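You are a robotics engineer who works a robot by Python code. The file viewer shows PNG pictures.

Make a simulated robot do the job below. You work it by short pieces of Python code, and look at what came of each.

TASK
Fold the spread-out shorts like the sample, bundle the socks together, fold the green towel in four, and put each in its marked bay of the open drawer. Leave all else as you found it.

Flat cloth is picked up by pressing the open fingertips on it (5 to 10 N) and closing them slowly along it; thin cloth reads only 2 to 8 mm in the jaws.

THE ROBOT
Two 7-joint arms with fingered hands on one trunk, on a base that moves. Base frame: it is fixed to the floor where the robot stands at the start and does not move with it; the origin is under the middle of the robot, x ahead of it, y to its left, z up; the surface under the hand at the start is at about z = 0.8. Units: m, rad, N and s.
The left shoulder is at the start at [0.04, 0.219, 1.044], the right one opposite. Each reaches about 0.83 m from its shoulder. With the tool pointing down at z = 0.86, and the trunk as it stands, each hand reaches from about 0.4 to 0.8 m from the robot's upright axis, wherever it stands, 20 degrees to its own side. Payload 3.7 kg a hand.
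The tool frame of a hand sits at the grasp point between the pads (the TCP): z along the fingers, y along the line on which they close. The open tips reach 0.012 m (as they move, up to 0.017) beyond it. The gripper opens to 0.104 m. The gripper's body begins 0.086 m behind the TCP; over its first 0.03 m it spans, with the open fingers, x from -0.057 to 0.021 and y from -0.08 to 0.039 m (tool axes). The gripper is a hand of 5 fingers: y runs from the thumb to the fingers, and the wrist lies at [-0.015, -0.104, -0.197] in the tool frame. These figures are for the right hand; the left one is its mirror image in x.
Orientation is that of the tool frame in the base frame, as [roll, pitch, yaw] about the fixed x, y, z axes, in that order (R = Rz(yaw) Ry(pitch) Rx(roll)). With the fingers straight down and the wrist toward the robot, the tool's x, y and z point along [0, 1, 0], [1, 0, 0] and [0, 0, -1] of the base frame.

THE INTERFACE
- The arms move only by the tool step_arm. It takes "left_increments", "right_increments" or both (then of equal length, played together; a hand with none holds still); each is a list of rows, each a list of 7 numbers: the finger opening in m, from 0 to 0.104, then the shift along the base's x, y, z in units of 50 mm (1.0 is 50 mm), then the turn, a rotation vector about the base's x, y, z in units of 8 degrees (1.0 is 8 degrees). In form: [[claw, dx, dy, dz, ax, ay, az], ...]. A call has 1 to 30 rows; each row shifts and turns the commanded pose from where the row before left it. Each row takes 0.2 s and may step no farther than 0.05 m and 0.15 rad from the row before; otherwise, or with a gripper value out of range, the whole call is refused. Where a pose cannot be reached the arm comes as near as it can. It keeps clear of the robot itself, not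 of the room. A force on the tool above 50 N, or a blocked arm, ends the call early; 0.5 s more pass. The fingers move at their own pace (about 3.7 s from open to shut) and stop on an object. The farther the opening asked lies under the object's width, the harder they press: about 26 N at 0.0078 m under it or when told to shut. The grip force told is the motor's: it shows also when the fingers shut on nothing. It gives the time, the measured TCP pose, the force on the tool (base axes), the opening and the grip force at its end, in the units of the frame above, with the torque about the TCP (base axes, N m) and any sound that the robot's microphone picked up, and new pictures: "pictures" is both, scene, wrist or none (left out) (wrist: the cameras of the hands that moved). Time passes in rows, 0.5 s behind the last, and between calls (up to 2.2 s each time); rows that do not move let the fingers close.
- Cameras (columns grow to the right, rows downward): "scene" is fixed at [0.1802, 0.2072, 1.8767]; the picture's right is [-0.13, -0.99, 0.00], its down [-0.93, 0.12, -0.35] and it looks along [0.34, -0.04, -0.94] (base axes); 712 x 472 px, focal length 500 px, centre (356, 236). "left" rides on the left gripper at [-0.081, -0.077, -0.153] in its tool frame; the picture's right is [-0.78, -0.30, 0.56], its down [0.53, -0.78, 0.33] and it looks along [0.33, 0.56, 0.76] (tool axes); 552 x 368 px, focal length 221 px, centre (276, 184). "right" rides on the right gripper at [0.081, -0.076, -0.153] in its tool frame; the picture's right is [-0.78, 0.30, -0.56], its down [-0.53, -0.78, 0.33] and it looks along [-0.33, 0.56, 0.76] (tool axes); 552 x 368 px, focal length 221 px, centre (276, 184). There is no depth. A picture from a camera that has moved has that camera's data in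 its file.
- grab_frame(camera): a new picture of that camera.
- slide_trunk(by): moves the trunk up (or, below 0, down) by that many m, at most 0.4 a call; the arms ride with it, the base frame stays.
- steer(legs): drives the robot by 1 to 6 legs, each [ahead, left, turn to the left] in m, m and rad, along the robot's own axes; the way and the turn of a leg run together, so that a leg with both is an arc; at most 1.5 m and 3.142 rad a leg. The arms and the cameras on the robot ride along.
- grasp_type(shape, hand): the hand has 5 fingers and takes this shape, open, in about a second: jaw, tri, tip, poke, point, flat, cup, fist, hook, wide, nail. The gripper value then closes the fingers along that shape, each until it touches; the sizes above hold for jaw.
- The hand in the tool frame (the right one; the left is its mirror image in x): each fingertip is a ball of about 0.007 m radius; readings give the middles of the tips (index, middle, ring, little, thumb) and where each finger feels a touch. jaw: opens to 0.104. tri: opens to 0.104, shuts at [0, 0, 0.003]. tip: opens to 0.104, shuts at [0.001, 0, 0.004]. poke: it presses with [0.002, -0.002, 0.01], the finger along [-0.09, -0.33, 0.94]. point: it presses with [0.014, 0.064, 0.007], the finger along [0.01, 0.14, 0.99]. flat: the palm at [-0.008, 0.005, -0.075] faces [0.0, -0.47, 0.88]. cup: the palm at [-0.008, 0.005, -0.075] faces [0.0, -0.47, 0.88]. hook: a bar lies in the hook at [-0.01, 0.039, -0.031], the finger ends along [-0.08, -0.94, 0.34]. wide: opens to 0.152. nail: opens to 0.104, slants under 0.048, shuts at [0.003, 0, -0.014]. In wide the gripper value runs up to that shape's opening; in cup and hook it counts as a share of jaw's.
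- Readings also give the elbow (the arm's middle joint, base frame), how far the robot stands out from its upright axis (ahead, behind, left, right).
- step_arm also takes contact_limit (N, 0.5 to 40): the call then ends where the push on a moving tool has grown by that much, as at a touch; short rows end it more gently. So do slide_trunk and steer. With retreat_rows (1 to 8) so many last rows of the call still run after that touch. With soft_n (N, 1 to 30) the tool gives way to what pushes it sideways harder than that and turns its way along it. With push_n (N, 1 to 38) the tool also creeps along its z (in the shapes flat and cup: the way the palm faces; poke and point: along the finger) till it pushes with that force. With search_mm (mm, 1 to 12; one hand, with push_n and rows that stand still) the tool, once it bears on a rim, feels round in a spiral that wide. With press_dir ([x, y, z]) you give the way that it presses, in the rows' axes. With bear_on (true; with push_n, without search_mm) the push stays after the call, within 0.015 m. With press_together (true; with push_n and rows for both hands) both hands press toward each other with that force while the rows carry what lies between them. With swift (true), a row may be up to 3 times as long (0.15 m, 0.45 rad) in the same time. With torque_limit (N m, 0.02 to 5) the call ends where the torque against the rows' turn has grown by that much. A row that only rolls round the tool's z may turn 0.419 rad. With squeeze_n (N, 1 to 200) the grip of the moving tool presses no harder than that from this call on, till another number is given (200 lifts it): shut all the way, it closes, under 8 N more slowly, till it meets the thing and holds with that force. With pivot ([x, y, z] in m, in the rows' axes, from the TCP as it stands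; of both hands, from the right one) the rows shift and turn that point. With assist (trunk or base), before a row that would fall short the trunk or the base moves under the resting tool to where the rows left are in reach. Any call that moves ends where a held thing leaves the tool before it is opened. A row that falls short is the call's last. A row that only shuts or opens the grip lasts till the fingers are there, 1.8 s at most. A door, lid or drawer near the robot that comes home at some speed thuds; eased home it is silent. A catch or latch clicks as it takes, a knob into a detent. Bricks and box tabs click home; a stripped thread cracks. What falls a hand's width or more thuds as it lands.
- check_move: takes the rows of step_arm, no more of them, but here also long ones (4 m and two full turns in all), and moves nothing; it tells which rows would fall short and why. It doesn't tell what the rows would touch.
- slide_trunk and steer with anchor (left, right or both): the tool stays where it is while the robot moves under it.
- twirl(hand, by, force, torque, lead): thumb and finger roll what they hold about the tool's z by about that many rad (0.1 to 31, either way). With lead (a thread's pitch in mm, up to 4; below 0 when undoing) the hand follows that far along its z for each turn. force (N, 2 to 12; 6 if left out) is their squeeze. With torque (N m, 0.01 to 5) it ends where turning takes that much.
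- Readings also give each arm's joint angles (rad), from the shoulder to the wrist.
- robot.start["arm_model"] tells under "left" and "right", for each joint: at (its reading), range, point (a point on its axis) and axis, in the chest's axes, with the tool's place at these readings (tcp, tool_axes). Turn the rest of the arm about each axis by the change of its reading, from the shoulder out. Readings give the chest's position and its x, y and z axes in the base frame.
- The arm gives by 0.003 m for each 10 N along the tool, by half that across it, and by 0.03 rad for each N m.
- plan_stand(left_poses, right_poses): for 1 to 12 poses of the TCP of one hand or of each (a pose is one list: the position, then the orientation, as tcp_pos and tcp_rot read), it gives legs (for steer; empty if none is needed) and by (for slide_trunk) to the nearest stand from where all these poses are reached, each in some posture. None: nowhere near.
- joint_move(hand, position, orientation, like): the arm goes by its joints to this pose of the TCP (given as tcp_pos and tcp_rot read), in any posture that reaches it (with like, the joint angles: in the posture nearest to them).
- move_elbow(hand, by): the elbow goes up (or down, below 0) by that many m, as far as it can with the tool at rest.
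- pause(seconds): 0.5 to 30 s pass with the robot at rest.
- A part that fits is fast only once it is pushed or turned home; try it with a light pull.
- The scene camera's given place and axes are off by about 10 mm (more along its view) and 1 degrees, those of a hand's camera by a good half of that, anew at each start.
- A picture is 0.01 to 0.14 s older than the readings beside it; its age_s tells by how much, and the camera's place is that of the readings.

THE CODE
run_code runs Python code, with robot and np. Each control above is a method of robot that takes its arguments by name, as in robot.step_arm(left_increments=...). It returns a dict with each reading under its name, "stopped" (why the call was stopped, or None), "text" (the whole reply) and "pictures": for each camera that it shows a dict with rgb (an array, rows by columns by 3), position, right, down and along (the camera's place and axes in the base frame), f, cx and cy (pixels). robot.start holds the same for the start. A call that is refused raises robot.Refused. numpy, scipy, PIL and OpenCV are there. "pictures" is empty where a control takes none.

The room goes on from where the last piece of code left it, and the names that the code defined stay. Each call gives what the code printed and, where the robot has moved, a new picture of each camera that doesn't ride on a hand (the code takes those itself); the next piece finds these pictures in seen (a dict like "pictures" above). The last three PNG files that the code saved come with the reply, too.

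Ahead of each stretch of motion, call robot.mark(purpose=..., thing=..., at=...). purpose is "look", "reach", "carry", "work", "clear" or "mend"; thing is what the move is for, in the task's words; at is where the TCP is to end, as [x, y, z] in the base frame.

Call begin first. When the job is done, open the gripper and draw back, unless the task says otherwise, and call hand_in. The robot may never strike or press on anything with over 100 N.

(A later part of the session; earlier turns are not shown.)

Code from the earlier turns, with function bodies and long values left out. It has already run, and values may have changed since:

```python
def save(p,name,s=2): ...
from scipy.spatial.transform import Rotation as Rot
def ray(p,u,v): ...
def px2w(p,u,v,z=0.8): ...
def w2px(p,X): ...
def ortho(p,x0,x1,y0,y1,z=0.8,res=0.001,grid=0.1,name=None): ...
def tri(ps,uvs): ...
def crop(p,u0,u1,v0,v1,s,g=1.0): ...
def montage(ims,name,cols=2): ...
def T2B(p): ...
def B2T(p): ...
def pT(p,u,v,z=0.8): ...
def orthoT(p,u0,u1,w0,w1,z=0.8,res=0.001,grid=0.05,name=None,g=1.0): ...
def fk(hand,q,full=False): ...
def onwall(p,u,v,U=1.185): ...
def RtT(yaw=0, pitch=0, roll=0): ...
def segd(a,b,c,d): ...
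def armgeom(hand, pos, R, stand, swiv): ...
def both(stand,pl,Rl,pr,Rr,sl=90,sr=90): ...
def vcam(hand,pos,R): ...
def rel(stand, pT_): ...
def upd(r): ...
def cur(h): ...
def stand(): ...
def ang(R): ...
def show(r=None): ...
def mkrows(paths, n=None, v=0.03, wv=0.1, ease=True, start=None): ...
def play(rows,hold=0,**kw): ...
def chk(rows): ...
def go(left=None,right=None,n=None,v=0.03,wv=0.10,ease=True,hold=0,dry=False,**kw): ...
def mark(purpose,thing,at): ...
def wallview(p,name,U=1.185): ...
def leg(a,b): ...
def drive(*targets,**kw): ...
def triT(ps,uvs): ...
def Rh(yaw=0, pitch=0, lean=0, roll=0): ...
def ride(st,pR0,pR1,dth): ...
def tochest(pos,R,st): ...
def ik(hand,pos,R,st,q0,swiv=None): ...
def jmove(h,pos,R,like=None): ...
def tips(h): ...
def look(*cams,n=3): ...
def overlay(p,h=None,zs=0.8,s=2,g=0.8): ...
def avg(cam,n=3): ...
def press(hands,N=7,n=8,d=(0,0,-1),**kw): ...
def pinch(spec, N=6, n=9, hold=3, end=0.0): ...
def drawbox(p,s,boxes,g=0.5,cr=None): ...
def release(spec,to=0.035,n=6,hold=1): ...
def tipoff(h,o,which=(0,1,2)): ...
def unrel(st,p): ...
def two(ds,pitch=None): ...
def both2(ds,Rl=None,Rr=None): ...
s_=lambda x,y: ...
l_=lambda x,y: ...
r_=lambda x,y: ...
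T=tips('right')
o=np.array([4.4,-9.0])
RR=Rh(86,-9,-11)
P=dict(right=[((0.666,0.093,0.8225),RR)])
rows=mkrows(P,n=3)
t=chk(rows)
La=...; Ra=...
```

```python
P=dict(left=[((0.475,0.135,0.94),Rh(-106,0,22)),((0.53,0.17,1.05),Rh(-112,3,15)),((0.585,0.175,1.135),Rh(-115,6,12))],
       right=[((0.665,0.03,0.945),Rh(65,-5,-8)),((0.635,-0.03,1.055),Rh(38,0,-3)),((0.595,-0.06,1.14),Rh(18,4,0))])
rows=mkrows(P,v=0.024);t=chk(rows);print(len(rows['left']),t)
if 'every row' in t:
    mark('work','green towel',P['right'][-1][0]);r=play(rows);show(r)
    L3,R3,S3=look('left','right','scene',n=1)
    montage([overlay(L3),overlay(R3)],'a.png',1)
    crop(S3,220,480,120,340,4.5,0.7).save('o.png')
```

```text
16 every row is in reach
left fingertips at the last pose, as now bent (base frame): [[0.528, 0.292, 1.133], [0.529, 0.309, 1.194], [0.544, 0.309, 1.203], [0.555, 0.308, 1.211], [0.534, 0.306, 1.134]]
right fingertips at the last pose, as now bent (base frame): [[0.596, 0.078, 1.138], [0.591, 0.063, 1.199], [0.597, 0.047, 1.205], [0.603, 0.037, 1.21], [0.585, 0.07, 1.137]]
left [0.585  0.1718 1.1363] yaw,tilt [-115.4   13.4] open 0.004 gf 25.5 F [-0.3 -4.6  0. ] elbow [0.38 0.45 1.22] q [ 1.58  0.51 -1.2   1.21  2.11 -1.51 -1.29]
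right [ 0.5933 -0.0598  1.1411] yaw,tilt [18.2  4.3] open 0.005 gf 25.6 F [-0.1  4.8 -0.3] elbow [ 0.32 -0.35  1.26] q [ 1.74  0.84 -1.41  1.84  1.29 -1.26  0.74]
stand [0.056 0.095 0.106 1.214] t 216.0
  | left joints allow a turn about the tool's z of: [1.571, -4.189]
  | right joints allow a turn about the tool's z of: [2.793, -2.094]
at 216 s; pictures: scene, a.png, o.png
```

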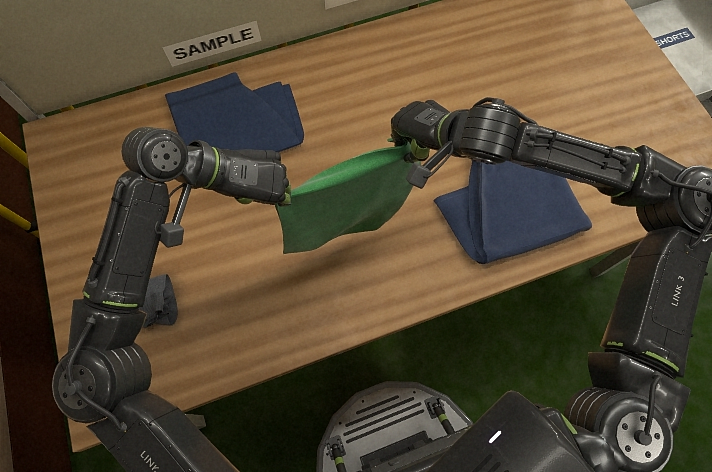

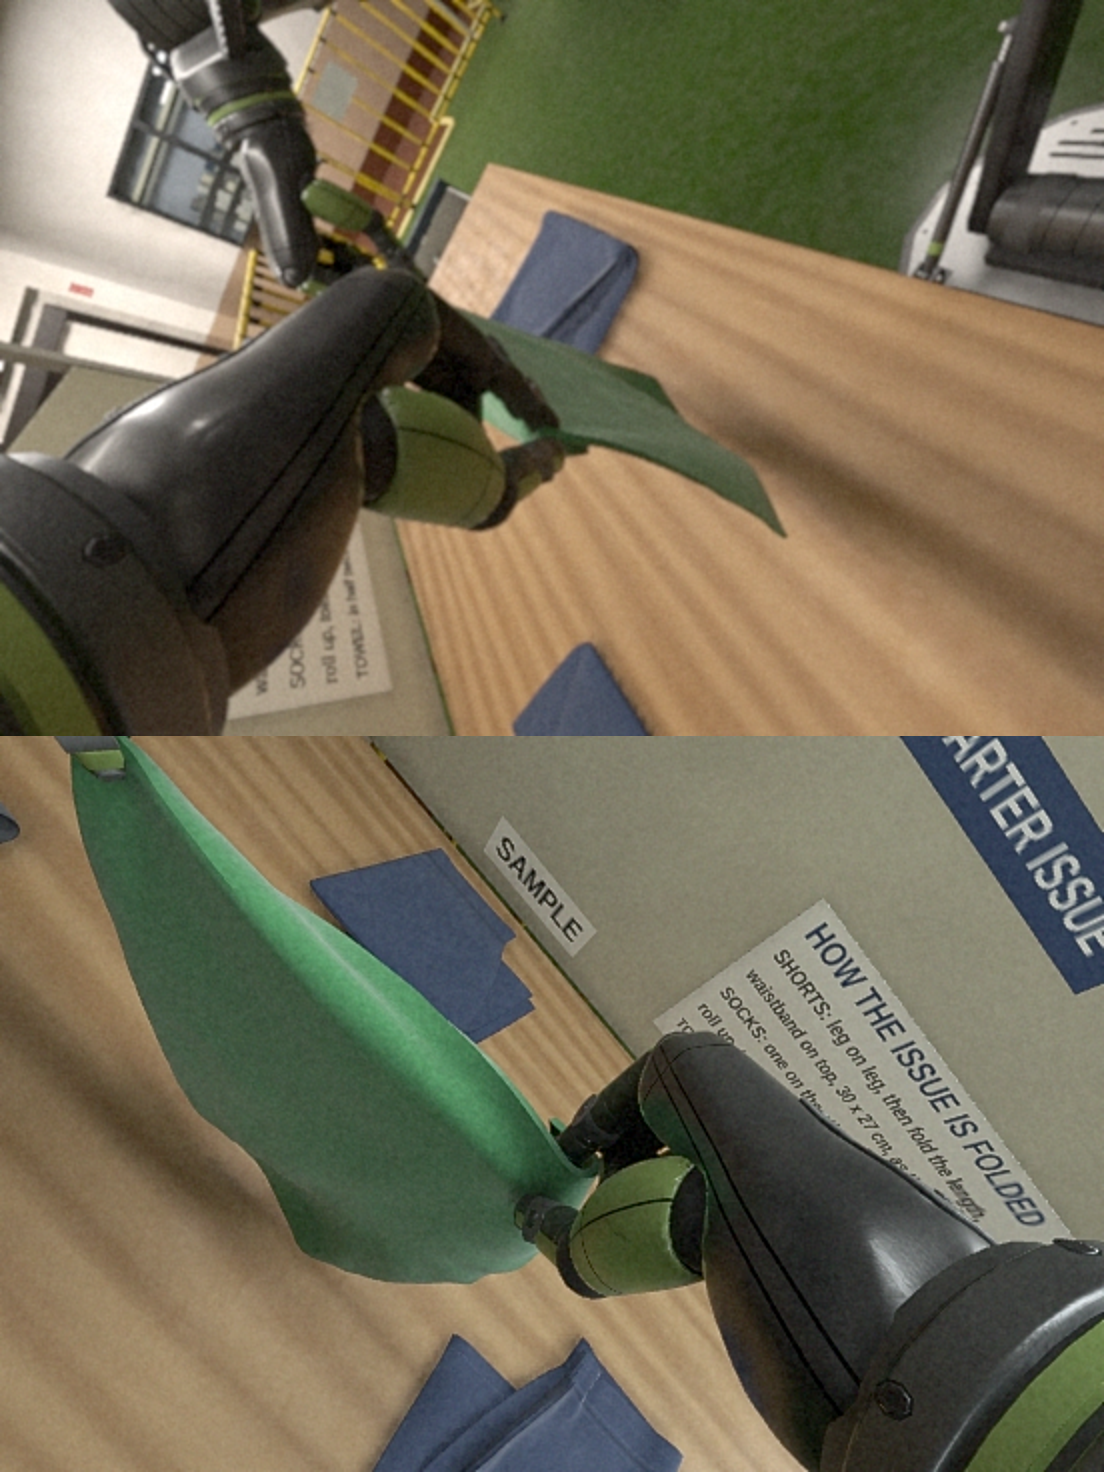

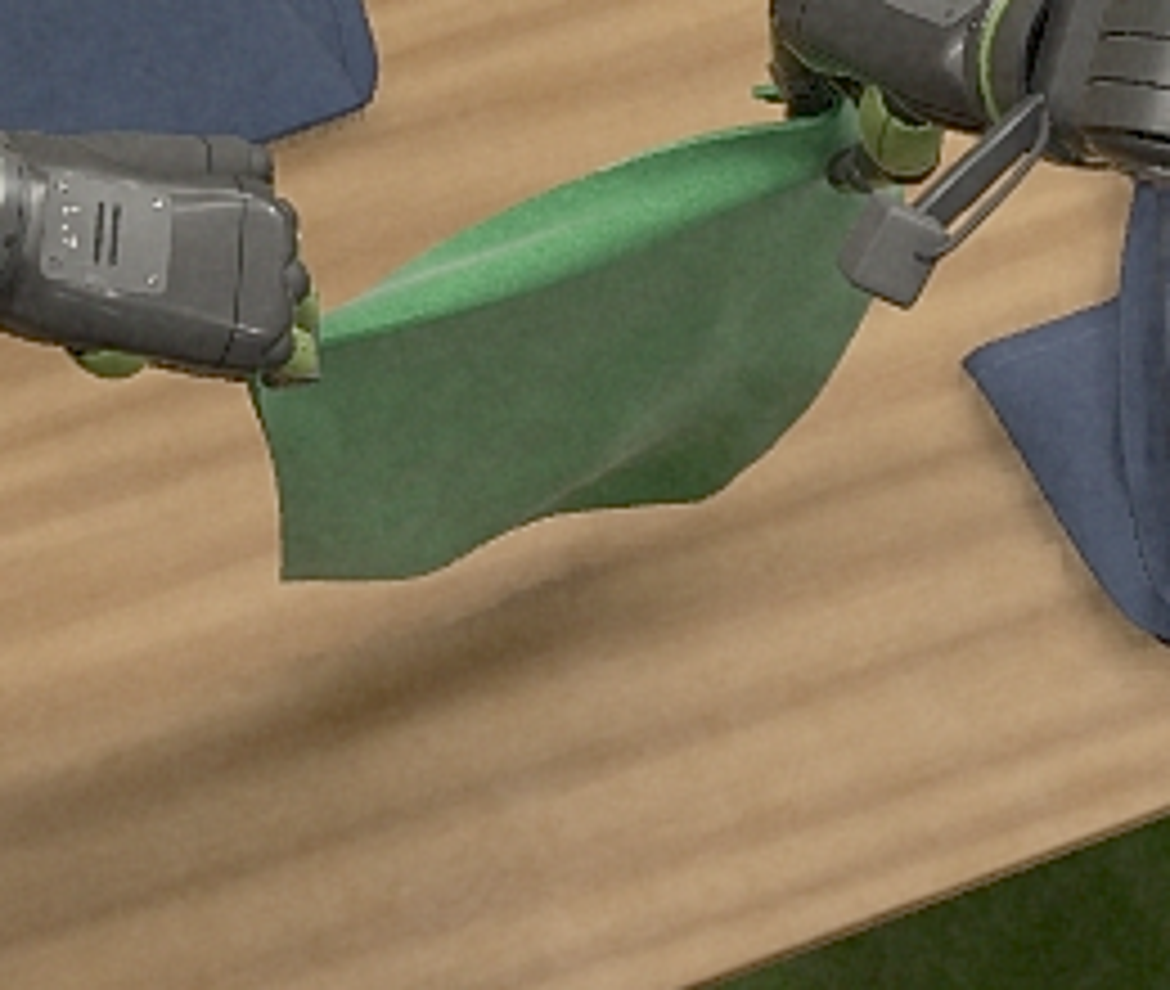

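```python
import inspect
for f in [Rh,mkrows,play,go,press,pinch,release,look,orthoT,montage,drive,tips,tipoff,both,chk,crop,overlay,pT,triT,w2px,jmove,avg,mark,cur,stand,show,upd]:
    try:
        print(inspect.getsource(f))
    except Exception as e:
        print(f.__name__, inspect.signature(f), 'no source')
P=look('left','right','scene')
print(type(P))
```

```text
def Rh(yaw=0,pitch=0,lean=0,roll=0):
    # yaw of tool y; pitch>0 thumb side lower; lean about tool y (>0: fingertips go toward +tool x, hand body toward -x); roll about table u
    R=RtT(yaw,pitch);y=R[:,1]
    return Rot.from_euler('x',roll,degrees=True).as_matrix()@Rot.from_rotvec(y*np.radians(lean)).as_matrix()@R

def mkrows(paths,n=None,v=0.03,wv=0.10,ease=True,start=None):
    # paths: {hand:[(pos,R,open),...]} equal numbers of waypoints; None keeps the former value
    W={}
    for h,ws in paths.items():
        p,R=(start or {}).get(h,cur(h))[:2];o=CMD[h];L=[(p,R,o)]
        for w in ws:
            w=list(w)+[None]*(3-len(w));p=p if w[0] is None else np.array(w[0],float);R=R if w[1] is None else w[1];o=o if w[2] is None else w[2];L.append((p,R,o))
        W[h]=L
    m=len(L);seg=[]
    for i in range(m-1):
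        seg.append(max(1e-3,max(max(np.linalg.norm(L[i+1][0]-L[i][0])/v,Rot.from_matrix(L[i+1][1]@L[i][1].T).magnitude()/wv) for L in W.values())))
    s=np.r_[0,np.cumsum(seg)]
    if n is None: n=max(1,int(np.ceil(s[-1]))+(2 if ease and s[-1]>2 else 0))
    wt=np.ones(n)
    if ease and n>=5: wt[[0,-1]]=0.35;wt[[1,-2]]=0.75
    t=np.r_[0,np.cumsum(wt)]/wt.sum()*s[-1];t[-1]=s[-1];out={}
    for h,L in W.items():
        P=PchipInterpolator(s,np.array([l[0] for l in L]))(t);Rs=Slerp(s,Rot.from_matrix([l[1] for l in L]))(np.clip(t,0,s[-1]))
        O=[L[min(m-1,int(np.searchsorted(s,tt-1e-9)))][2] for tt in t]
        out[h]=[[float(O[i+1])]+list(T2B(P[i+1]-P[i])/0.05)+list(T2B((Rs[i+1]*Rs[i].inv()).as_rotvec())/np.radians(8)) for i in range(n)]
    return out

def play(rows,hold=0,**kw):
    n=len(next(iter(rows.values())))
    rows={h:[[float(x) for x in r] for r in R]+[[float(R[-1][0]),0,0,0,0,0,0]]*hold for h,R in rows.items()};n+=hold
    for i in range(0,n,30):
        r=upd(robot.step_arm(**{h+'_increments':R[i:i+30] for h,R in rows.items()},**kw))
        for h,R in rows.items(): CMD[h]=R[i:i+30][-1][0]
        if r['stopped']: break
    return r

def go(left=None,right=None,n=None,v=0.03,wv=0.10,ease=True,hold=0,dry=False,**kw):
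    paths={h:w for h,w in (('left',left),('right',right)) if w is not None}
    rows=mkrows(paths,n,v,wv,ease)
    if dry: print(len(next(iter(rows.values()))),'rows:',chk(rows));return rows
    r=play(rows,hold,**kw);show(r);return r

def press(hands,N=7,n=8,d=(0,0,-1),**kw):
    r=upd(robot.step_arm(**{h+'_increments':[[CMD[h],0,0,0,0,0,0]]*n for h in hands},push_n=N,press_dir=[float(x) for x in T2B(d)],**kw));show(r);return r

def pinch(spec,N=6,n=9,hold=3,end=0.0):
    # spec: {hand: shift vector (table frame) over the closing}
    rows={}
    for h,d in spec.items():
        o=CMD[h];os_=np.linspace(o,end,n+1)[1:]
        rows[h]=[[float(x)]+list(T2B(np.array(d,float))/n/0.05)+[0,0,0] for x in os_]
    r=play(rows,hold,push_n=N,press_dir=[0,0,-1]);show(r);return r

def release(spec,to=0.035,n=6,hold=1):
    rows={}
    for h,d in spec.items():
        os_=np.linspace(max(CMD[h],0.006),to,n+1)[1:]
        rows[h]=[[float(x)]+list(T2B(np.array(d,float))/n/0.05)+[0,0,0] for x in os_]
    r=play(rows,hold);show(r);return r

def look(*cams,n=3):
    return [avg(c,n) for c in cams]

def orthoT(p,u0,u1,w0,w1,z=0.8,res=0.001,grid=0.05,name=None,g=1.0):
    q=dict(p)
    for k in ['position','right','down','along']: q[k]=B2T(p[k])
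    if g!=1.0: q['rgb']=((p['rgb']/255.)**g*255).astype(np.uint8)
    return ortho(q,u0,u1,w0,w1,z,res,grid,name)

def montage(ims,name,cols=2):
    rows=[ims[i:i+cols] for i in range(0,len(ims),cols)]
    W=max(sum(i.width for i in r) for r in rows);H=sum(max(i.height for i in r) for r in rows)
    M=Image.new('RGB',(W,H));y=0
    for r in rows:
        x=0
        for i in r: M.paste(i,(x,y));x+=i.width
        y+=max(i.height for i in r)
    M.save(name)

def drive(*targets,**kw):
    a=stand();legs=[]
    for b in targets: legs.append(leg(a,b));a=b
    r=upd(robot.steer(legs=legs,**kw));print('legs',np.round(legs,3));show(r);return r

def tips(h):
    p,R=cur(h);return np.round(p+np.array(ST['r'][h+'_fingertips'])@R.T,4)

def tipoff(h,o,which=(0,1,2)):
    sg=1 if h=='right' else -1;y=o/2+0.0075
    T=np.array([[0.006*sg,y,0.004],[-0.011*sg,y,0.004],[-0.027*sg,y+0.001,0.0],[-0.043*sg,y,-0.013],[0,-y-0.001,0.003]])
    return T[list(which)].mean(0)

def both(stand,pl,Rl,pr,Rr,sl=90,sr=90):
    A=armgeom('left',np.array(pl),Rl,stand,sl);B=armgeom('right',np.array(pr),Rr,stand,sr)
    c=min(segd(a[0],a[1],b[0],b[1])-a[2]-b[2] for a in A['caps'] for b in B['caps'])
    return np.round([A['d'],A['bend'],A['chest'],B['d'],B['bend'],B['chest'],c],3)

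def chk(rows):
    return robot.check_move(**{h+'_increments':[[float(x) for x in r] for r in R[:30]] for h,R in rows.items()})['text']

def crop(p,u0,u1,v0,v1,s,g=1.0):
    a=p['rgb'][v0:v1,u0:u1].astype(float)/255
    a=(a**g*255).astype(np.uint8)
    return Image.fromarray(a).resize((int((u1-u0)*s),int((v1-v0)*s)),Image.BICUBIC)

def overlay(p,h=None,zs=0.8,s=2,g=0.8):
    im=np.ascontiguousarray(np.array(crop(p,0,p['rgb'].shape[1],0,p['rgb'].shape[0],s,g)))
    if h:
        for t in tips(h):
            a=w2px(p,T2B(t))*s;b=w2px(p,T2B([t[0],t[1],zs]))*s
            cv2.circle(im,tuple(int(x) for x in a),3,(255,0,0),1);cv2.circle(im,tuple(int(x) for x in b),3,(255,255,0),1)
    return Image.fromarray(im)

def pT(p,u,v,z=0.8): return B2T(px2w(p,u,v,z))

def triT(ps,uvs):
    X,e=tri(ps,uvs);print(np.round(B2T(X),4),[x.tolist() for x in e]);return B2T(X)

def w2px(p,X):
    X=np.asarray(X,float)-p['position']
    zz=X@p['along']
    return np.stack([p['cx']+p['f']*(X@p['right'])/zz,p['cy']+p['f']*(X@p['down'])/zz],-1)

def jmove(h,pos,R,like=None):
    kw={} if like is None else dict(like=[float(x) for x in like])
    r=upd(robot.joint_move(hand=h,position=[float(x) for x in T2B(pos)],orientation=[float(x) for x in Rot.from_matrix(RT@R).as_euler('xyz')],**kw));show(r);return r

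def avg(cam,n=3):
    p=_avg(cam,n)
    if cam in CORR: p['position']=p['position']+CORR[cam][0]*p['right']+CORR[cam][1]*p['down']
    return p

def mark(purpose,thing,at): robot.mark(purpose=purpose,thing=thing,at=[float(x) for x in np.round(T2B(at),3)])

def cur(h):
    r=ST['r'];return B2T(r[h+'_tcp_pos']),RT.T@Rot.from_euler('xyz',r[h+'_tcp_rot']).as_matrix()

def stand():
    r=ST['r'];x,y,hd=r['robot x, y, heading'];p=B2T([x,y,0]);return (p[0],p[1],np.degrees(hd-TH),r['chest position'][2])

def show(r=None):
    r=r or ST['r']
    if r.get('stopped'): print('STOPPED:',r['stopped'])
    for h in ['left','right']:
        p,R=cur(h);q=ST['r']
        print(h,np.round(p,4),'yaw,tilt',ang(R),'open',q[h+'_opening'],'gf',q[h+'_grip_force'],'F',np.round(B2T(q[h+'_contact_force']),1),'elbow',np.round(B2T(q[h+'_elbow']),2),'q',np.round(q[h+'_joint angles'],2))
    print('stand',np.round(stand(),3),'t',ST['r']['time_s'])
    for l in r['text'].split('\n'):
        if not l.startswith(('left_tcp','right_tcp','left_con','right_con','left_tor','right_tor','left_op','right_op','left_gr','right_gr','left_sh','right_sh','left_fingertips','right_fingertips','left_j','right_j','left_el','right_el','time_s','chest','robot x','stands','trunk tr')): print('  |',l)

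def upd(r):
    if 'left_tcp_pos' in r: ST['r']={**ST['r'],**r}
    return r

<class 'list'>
at 219 s; pictures: none, as the robot has not moved
```

```python
show()
L,R_,S=P
montage([overlay(L,'left'),overlay(R_,'right')],'a.png',1)
crop(S,0,712,0,472,2,0.8).save('b.png')
print(tips('left'),tips('right'))
```

```text
left [0.585  0.1718 1.1363] yaw,tilt [-115.4   13.4] open 0.004 gf 25.5 F [-0.3 -4.6  0. ] elbow [0.38 0.45 1.22] q [ 1.58  0.51 -1.2   1.21  2.11 -1.51 -1.29]
right [ 0.5933 -0.0598  1.1411] yaw,tilt [18.2  4.3] open 0.005 gf 25.6 F [-0.1  4.8 -0.3] elbow [ 0.32 -0.35  1.26] q [ 1.74  0.84 -1.41  1.84  1.29 -1.26  0.74]
stand [0.056 0.095 0.106 1.214] t 216.0
  | left joints allow a turn about the tool's z of: [1.571, -4.189]
  | right joints allow a turn about the tool's z of: [2.793, -2.094]
[[0.5809 0.1652 1.1333]
 [0.5856 0.1798 1.1954]
 [0.5998 0.1772 1.204 ]
 [0.6096 0.1744 1.2117]
 [0.5881 0.1762 1.1357]] [[ 0.5977 -0.0565  1.1393]
 [ 0.5899 -0.07    1.1998]
 [ 0.5916 -0.0871  1.2063]
 [ 0.5958 -0.0993  1.211 ]
 [ 0.5857 -0.0608  1.1396]]
at 219 s; pictures: a.png, b.png
```

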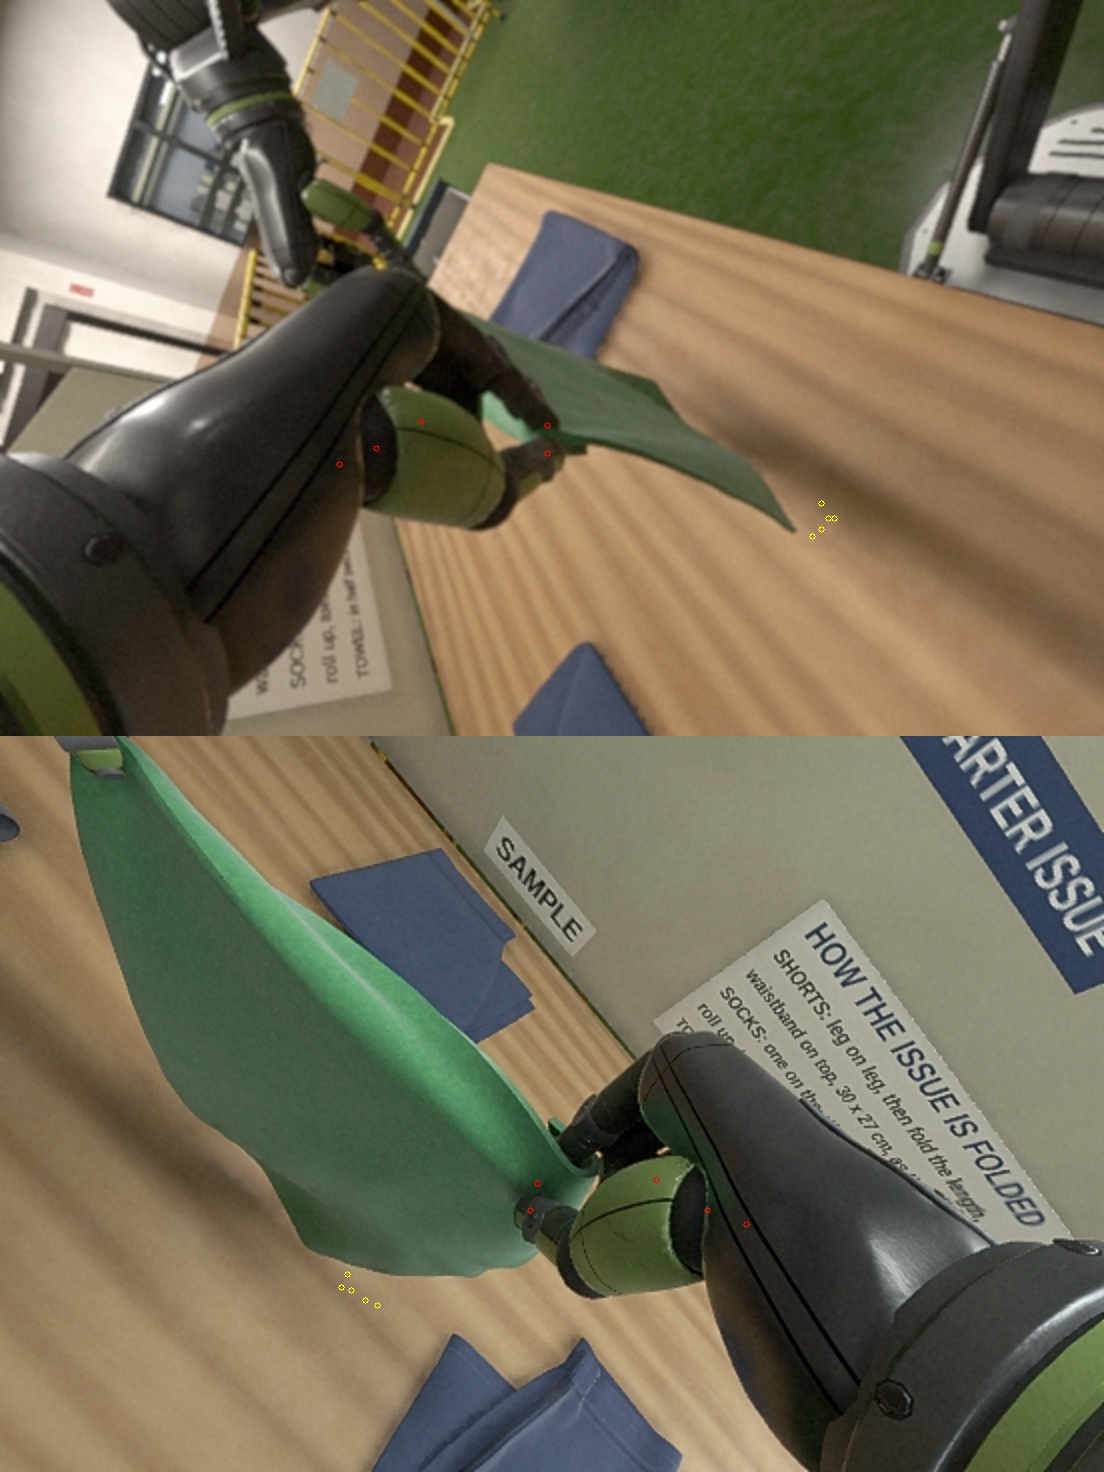

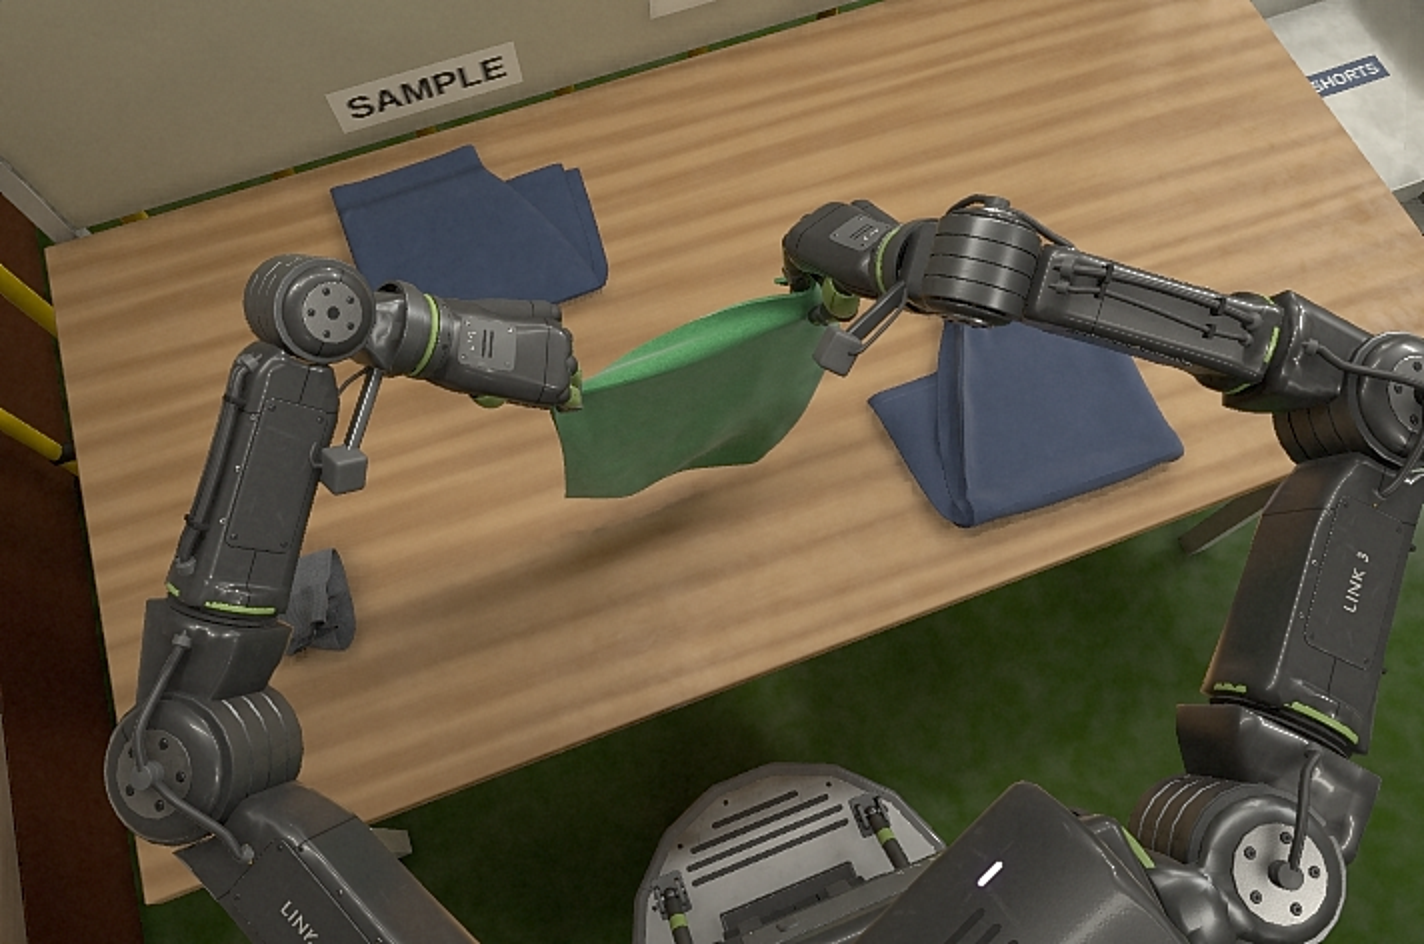

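```python
triT([S,L,R_],[(283,248.5),(397.5,265.5),(82.5,169.5)])
triT([L,R_],[(397.5,265.5),(82.5,169.5)])
triT([S,L,R_],[(378,231),(328,191),(151,257)])
triT([S,R_],[(316,248),(100,187)])
montage([crop(S,260,440,120,270,5,0.7),crop(R_,20,320,0,290,3,0.7),crop(L,220,420,140,280,4.5,0.6)],'a.png',2)
```

```text
[0.6039 0.1808 0.8483] [[4.0, -0.1], [3.4, 0.9], [0.9, -3.9]]
[0.6028 0.1762 0.847 ] [[1.6, -1.6], [2.4, -1.2]]
[ 0.5688 -0.0125  0.8679] [[-1.9, -0.4], [-0.6, 0.3], [-0.6, 2.9]]
[0.5834 0.1246 0.873 ] [[-2.4, -3.5], [-4.2, 4.6]]
at 219 s; pictures: a.png
```

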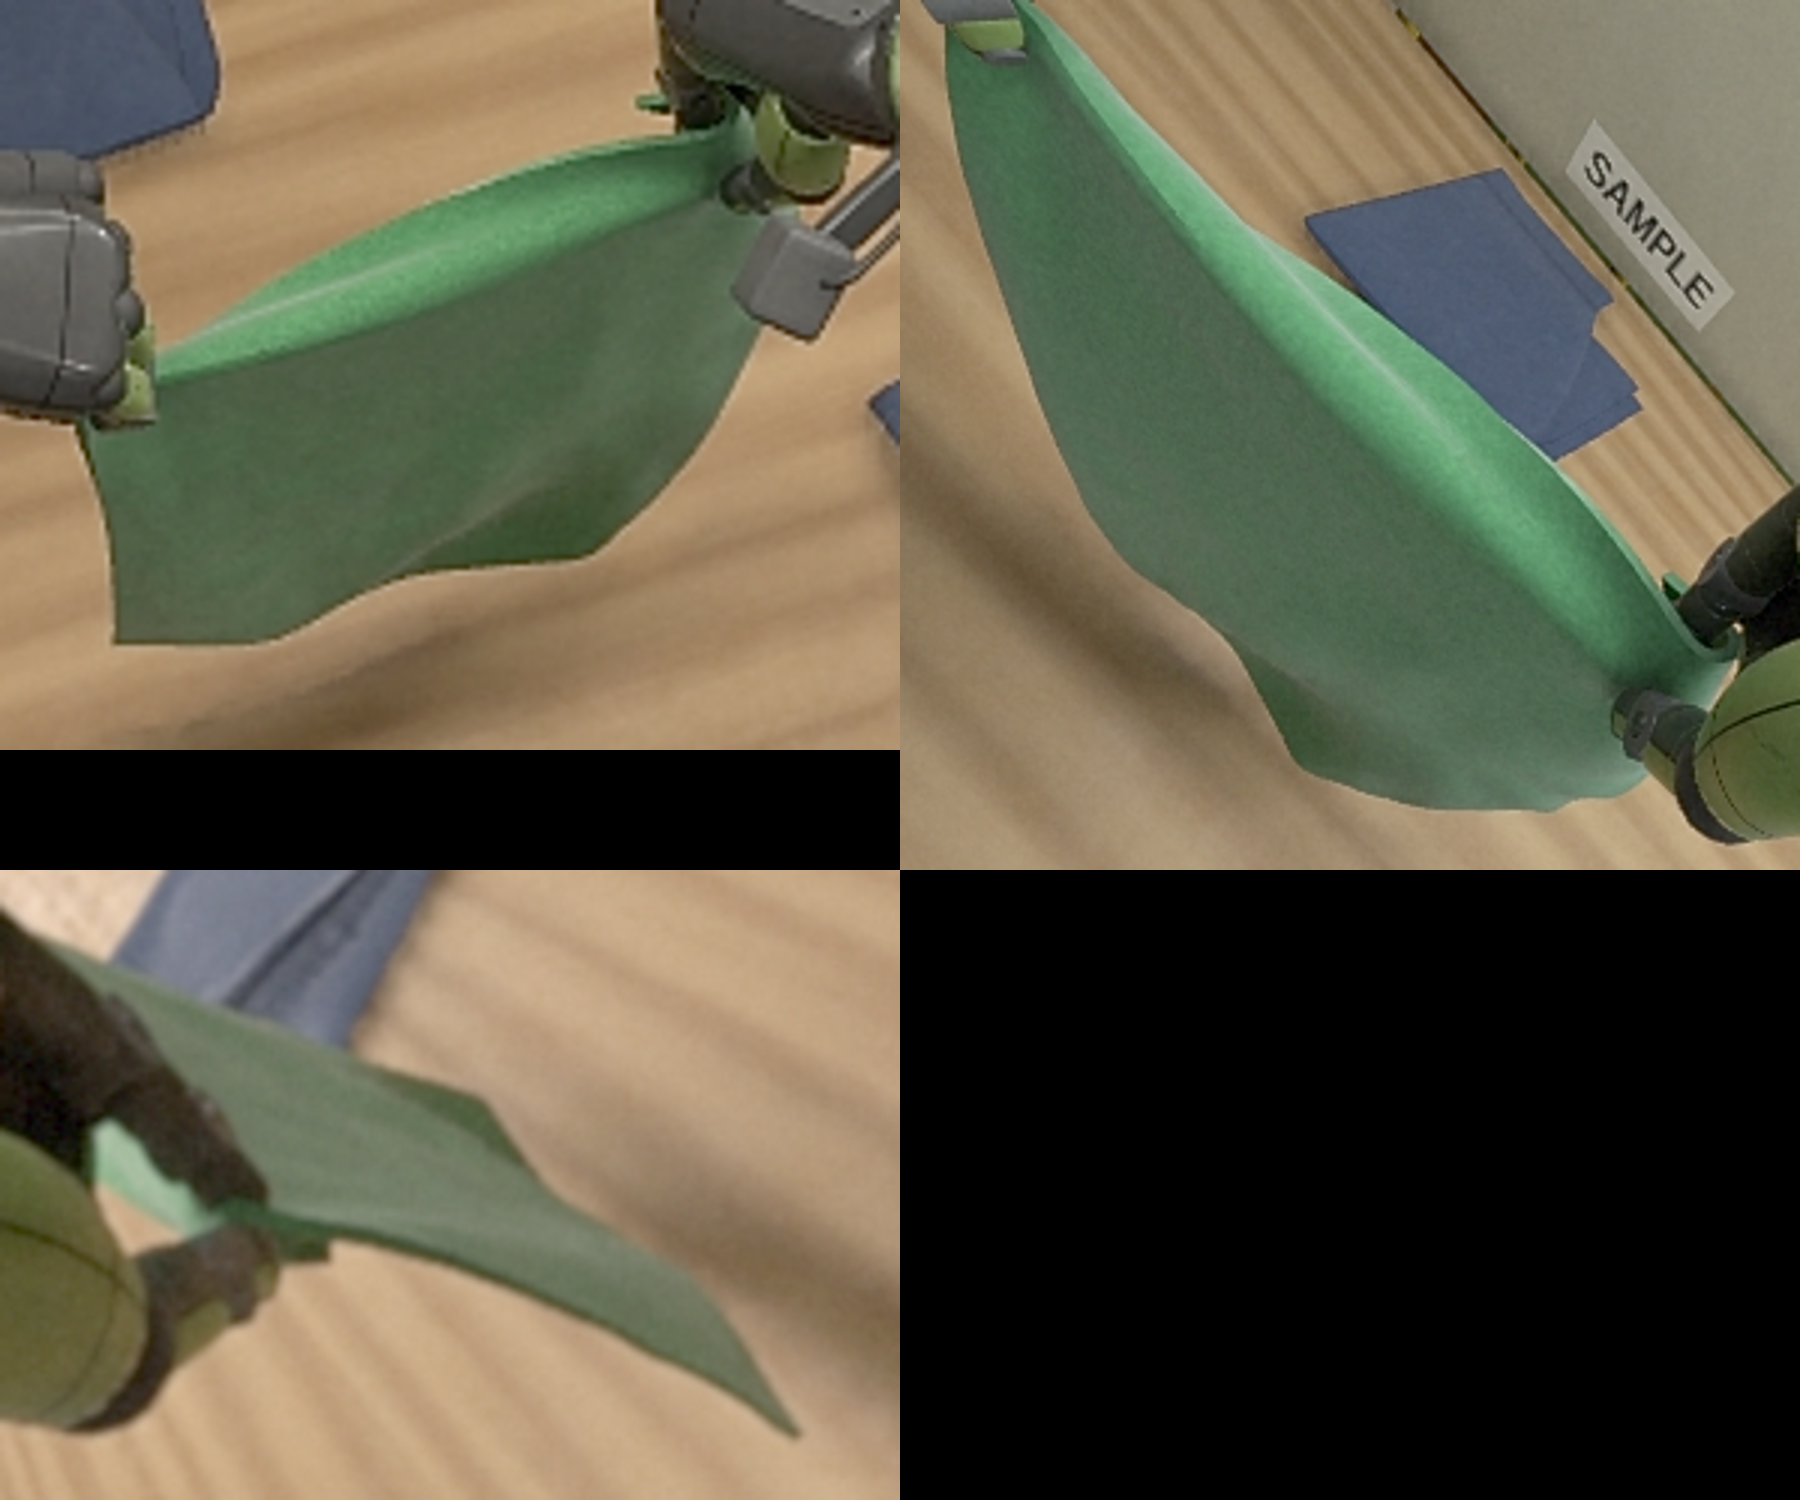

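```python
pl,Rl=cur('left');pr,Rr=cur('right')
st=stand()
for ch in [1.214,1.12,1.05]:
  print('chest',ch)
  for (u,z) in [(0.77,1.12),(0.76,1.08),(0.62,0.95),(0.48,0.825)]:
    print(u,z,both((st[0],st[1],st[2],ch),(u,0.20,z),Rl,(u,-0.025,z+0.005),Rr),both((st[0],st[1],st[2],ch),(u,0.20,z),Rh(-100,6,5),(u,-0.025,z+0.005),Rh(25,8,0)))
def lay(wl=0.20,sp=0.225):
    W=[(0.70,1.135),(0.765,1.115),(0.755,1.075),(0.69,1.015),(0.59,0.925),(0.51,0.85),(0.475,0.825)]
    return [((u,wl,z),Rl,0) for u,z in W],[((u+0.005,wl-sp,z+0.007),Rr,0) for u,z in W]
a,b=lay()
rows=go(left=a,right=b,v=0.025,dry=True)
```

```text
chest 1.214
0.77 1.12 [  0.709 103.191   0.223   0.577  58.464   0.246   0.136] [ 0.7   98.243  0.223  0.57  53.703  0.252  0.134]
0.76 1.08 [  0.695 100.913   0.225   0.561  55.18    0.255   0.136] [ 0.686 95.902  0.224  0.555 50.067  0.26   0.134]
0.62 0.95 [ 0.559 75.9    0.263  0.424 52.446  0.268  0.136] [ 0.549 69.562  0.267  0.42  45.461  0.269  0.134]
0.48 0.825 [ 0.461 53.489  0.253  0.341 54.462  0.167  0.136] [ 0.452 47.996  0.23   0.341 47.003  0.157  0.134]
chest 1.12
0.77 1.12 [  0.727 108.393   0.217   0.6    67.324   0.223   0.136] [  0.718 103.618   0.217   0.592  63.031   0.233   0.134]
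0.76 1.08 [  0.708 106.335   0.219   0.579  63.589   0.241   0.136] [  0.699 101.489   0.219   0.571  58.839   0.248   0.134]
0.62 0.95 [ 0.553 81.473  0.267  0.419 60.075  0.269  0.136] [ 0.544 75.492  0.27   0.413 53.224  0.271  0.134]
0.48 0.825 [ 0.428 58.107  0.253  0.298 62.396  0.167  0.136] [ 0.418 53.199  0.23   0.294 54.916  0.157  0.134]
chest 1.05
0.77 1.12 [  0.748 111.969   0.212   0.626  74.635   0.197   0.136] [  0.739 107.338   0.212   0.618  72.092   0.201   0.134]
0.76 1.08 [  0.725 110.113   0.215   0.601  70.322   0.219   0.136] [  0.717 105.408   0.215   0.593  65.991   0.23    0.134]
0.62 0.95 [ 0.56  87.092  0.263  0.429 65.457  0.267  0.136] [ 0.55  81.228  0.266  0.421 58.728  0.269  0.134]
0.48 0.825 [ 0.415 62.385  0.253  0.282 67.486  0.167  0.136] [ 0.406 57.833  0.23   0.276 60.018  0.157  0.134]
27 rows: left hand would fall short: row 5, 6, 7, 8, 9 (row 5: the arm is stretched; short by 0.008 m and 0.0 rad; another posture of the arm reaches the last pose; with assist the robot looks for a place from which the rows are in reach)
left fingertips at the last pose, as now bent (base frame): [[0.415, 0.295, 0.82], [0.416, 0.312, 0.883], [0.43, 0.311, 0.892], [0.441, 0.311, 0.899], [0.42, 0.308, 0.822]]
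right fingertips at the last pose, as now bent (base frame): [[0.478, 0.086, 0.829], [0.473, 0.072, 0.889], [0.479, 0.055, 0.896], [0.485, 0.045, 0.901], [0.468, 0.079, 0.829]]
at 219 s; pictures: scene
```

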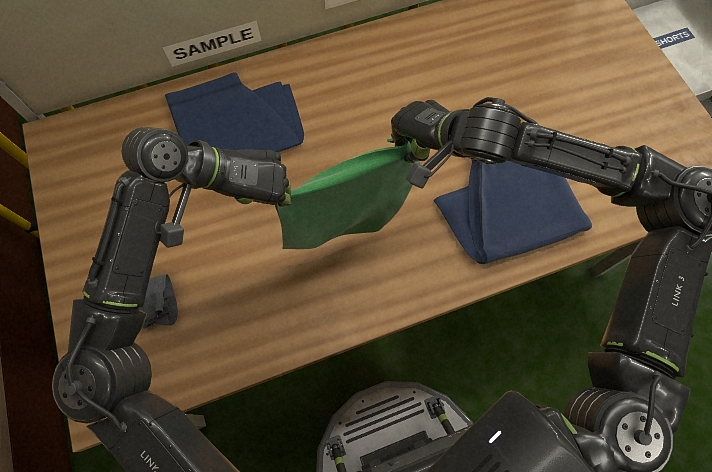

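```python
print(np.round(Rl,2),np.round(Rr,2))
def fw(R,a): return Rot.from_euler('y',-a,degrees=True).as_matrix()@R
def lay(wl=0.195,sp=0.226,um=0.75):
    W=[(0.68,1.135,22,6),(um,1.112,36,12),(um-0.01,1.072,36,12),(um-0.075,1.012,32,12),(um-0.175,0.922,26,12),(um-0.25,0.85,22,12),(um-0.285,0.826,20,12)]
    return [((u,wl,z),fw(Rl,a),0) for u,z,a,b in W],[((u+0.005,wl-sp,z+0.007),fw(Rr,b),0) for u,z,a,b in W]
a,b=lay()
for x,y in zip(a,b): print(np.round(x[0],3),both(st,x[0],x[1],y[0],y[1]))
rows=go(left=a,right=b,v=0.025,dry=True)
```

```text
[[ 0.89 -0.43  0.15]
 [-0.4  -0.9  -0.18]
 [ 0.21  0.1  -0.97]] [[-0.31  0.95  0.07]
 [ 0.95  0.31  0.03]
 [ 0.01  0.07 -1.  ]]
[0.68  0.195 1.135] [ 0.552 72.316  0.263  0.475 59.273  0.274  0.138]
[0.75  0.195 1.112] [ 0.573 62.62   0.258  0.52  48.366  0.267  0.139]
[0.74  0.195 1.072] [ 0.56  57.643  0.264  0.507 46.052  0.272  0.139]
[0.675 0.195 1.012] [ 0.507 50.304  0.278  0.442 47.52   0.276  0.138]
[0.575 0.195 0.922] [ 0.439 42.072  0.277  0.363 51.755  0.225  0.138]
[0.5   0.195 0.85 ] [ 0.405 36.03   0.231  0.331 55.441  0.158  0.137]
[0.465 0.195 0.826] [ 0.391 34.111  0.202  0.319 58.051  0.125  0.137]
26 rows: every row is in reach
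left fingertips at the last pose, as now bent (base frame): [[0.408, 0.288, 0.82], [0.387, 0.3, 0.88], [0.398, 0.299, 0.894], [0.406, 0.298, 0.904], [0.412, 0.3, 0.825]]
right fingertips at the last pose, as now bent (base frame): [[0.469, 0.078, 0.831], [0.453, 0.061, 0.888], [0.457, 0.044, 0.895], [0.462, 0.034, 0.901], [0.46, 0.071, 0.829]]
at 219 s; pictures: scene
```

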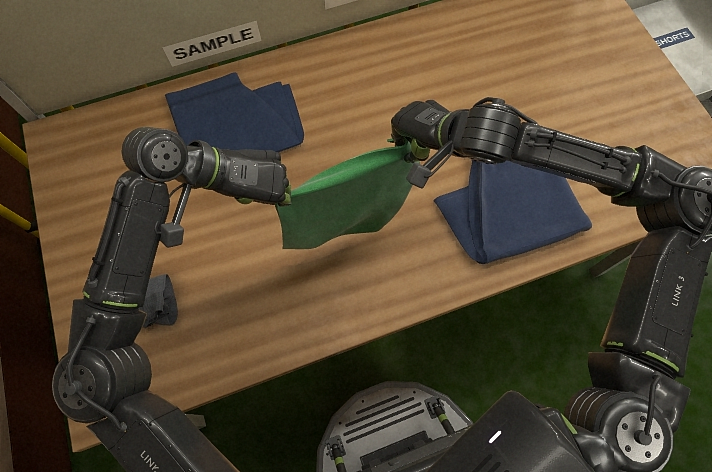

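```python
mark('work','green towel',a[4][0])
r=go(left=a[:5],right=b[:5],v=0.025)
P=look('left','right','scene');L,R_,S=P
montage([overlay(L,'left'),overlay(R_,'right')],'a.png',1)
crop(S,220,500,100,340,4,0.8).save('b.png')
```

```text
left [0.575  0.1964 0.9214] yaw,tilt [-115.    36.2] open 0.004 gf 26.0 F [-0.5 -2.7  0. ] elbow [0.31 0.53 1.12] q [ 1.14  0.81 -1.34  1.7   1.69 -0.82 -1.56]
right [ 0.5808 -0.0317  0.9279] yaw,tilt [18.9 16. ] open 0.0048 gf 25.9 F [ 0.1  2.3 -0.1] elbow [ 0.31 -0.35  1.14] q [ 1.22  0.84 -1.57  2.02  0.37 -1.    1.19]
stand [0.056 0.095 0.106 1.214] t 223.2
  | left joints allow a turn about the tool's z of: [3.491, -2.443]
  | right joints allow a turn about the tool's z of: [2.094, -0.698]
at 223 s; pictures: scene, a.png, b.png
```

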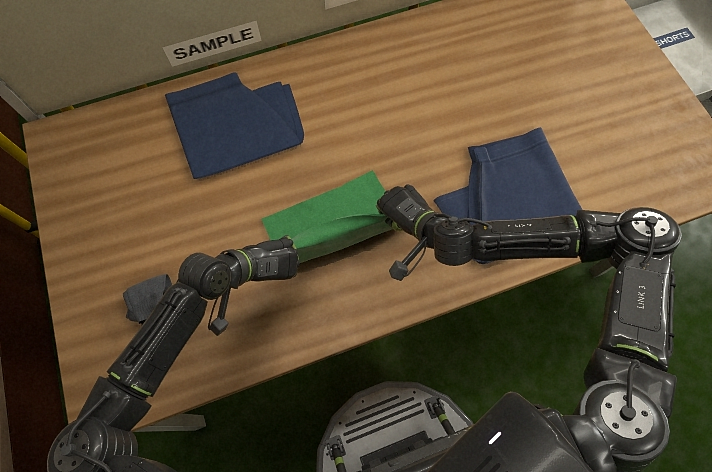

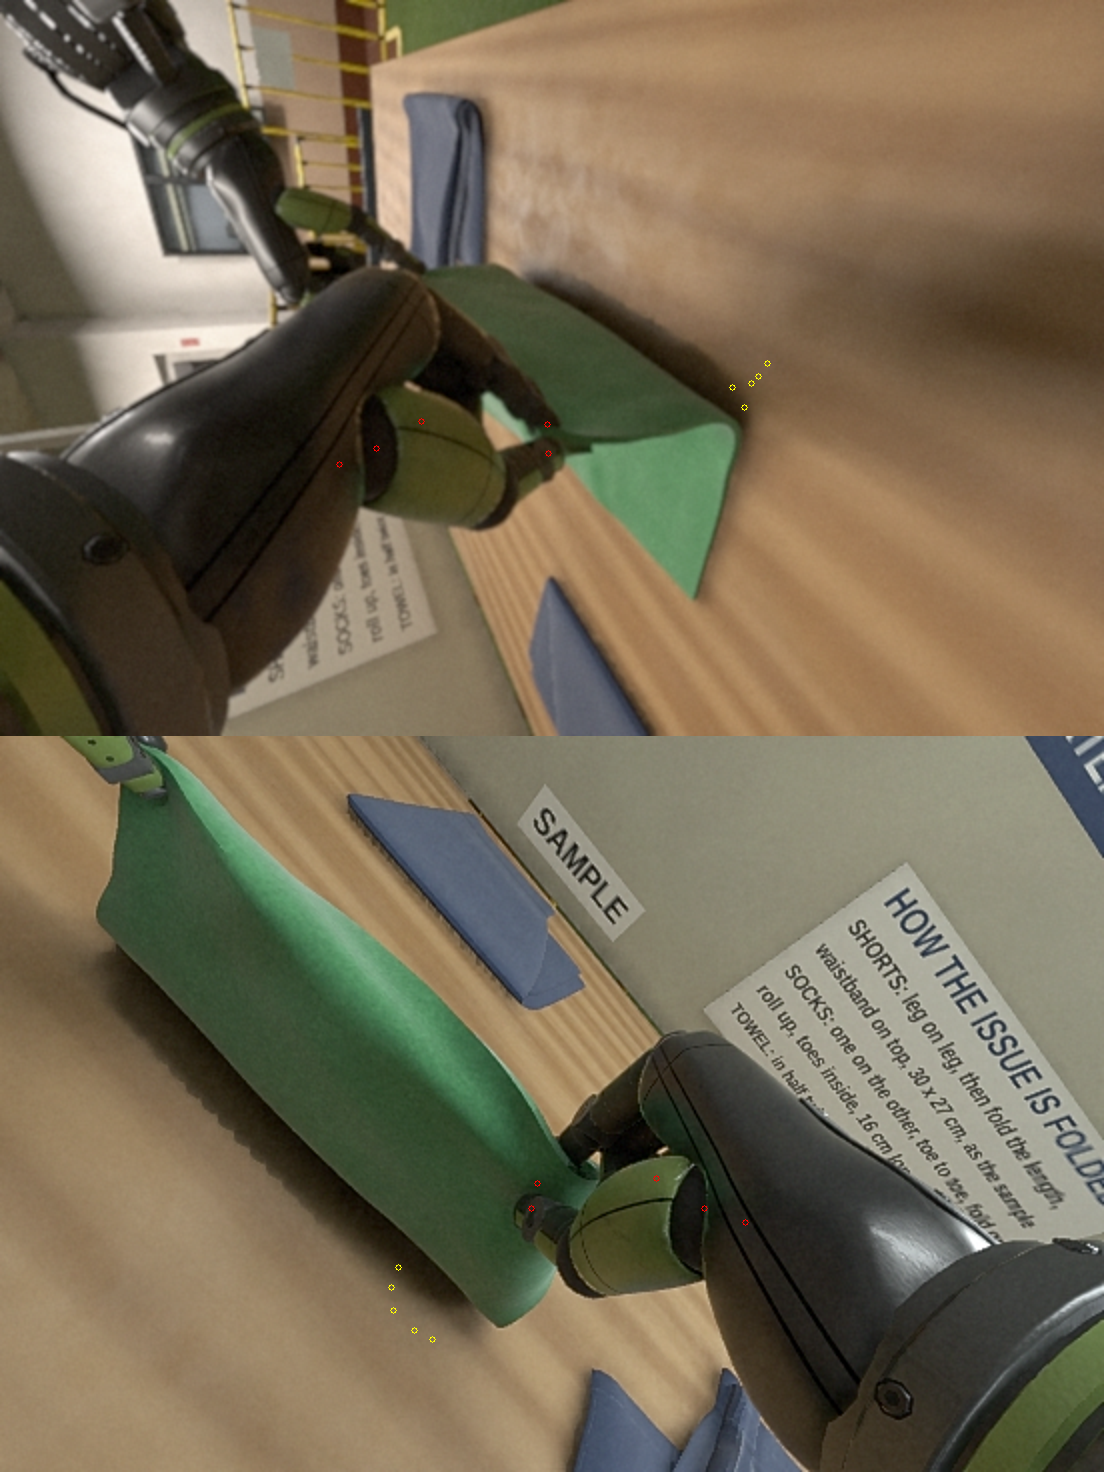

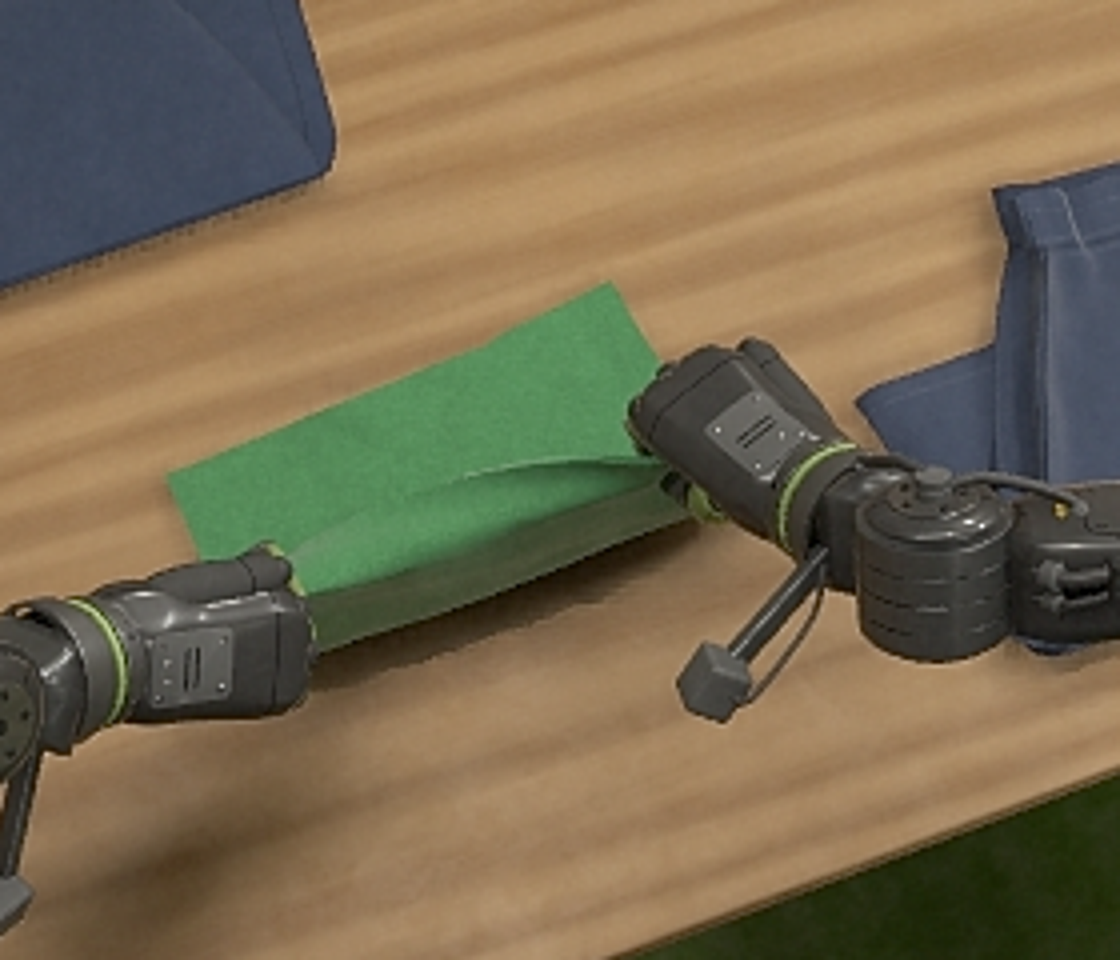

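```python
FL=pT(S,220+166/4,100+474/4);FR=pT(S,220+611/4,100+281/4)
print(FL,FR,np.linalg.norm(FL-FR))
print('left cam FL',pT(L,696/2,600/2,0.80),pT(L,696/2,600/2,0.803))
triT([S,L],[(220+166/4,100+474/4),(348,300)])
print('bend left', pT(L,740/2,440/2,0.815),pT(R_,100/2,(915-736)/2,0.815),'bend right',pT(R_,500/2,(1326-736)/2,0.815))
triT([L,R_],[(369,216),(49,86)])
triT([L,R_],[(252,133),(250,294)])
montage([crop(L,220,420,170,320,5,0.6),crop(R_,200,360,160,310,5,0.6),crop(R_,20,180,0,130,5,0.6)],'a.png',2)
orthoT(S,0.4,0.9,-0.25,0.35,0.8,0.0007,0.05,'b.png')
```

```text
[0.71252516 0.21521785 0.8       ] [ 0.74051726 -0.07252355  0.8       ] 0.28909975133259236
left cam FL [0.7193277 0.2138677 0.8      ] [0.71559135 0.21555251 0.803     ]
[0.7111 0.2161 0.8055] [[-0.6, -0.3], [-0.2, -1.3]]
bend left [0.58742774 0.21366185 0.815     ] [0.59768619 0.21779868 0.815     ] bend right [ 0.59494879 -0.09688221  0.815     ]
[0.5875 0.2132 0.822 ] [[-4.0, 5.1], [-6.9, 3.1]]
[ 0.5808 -0.0894  0.8255] [[-2.0, 3.0], [-4.5, 5.3]]
at 223 s; pictures: a.png, b.png
```

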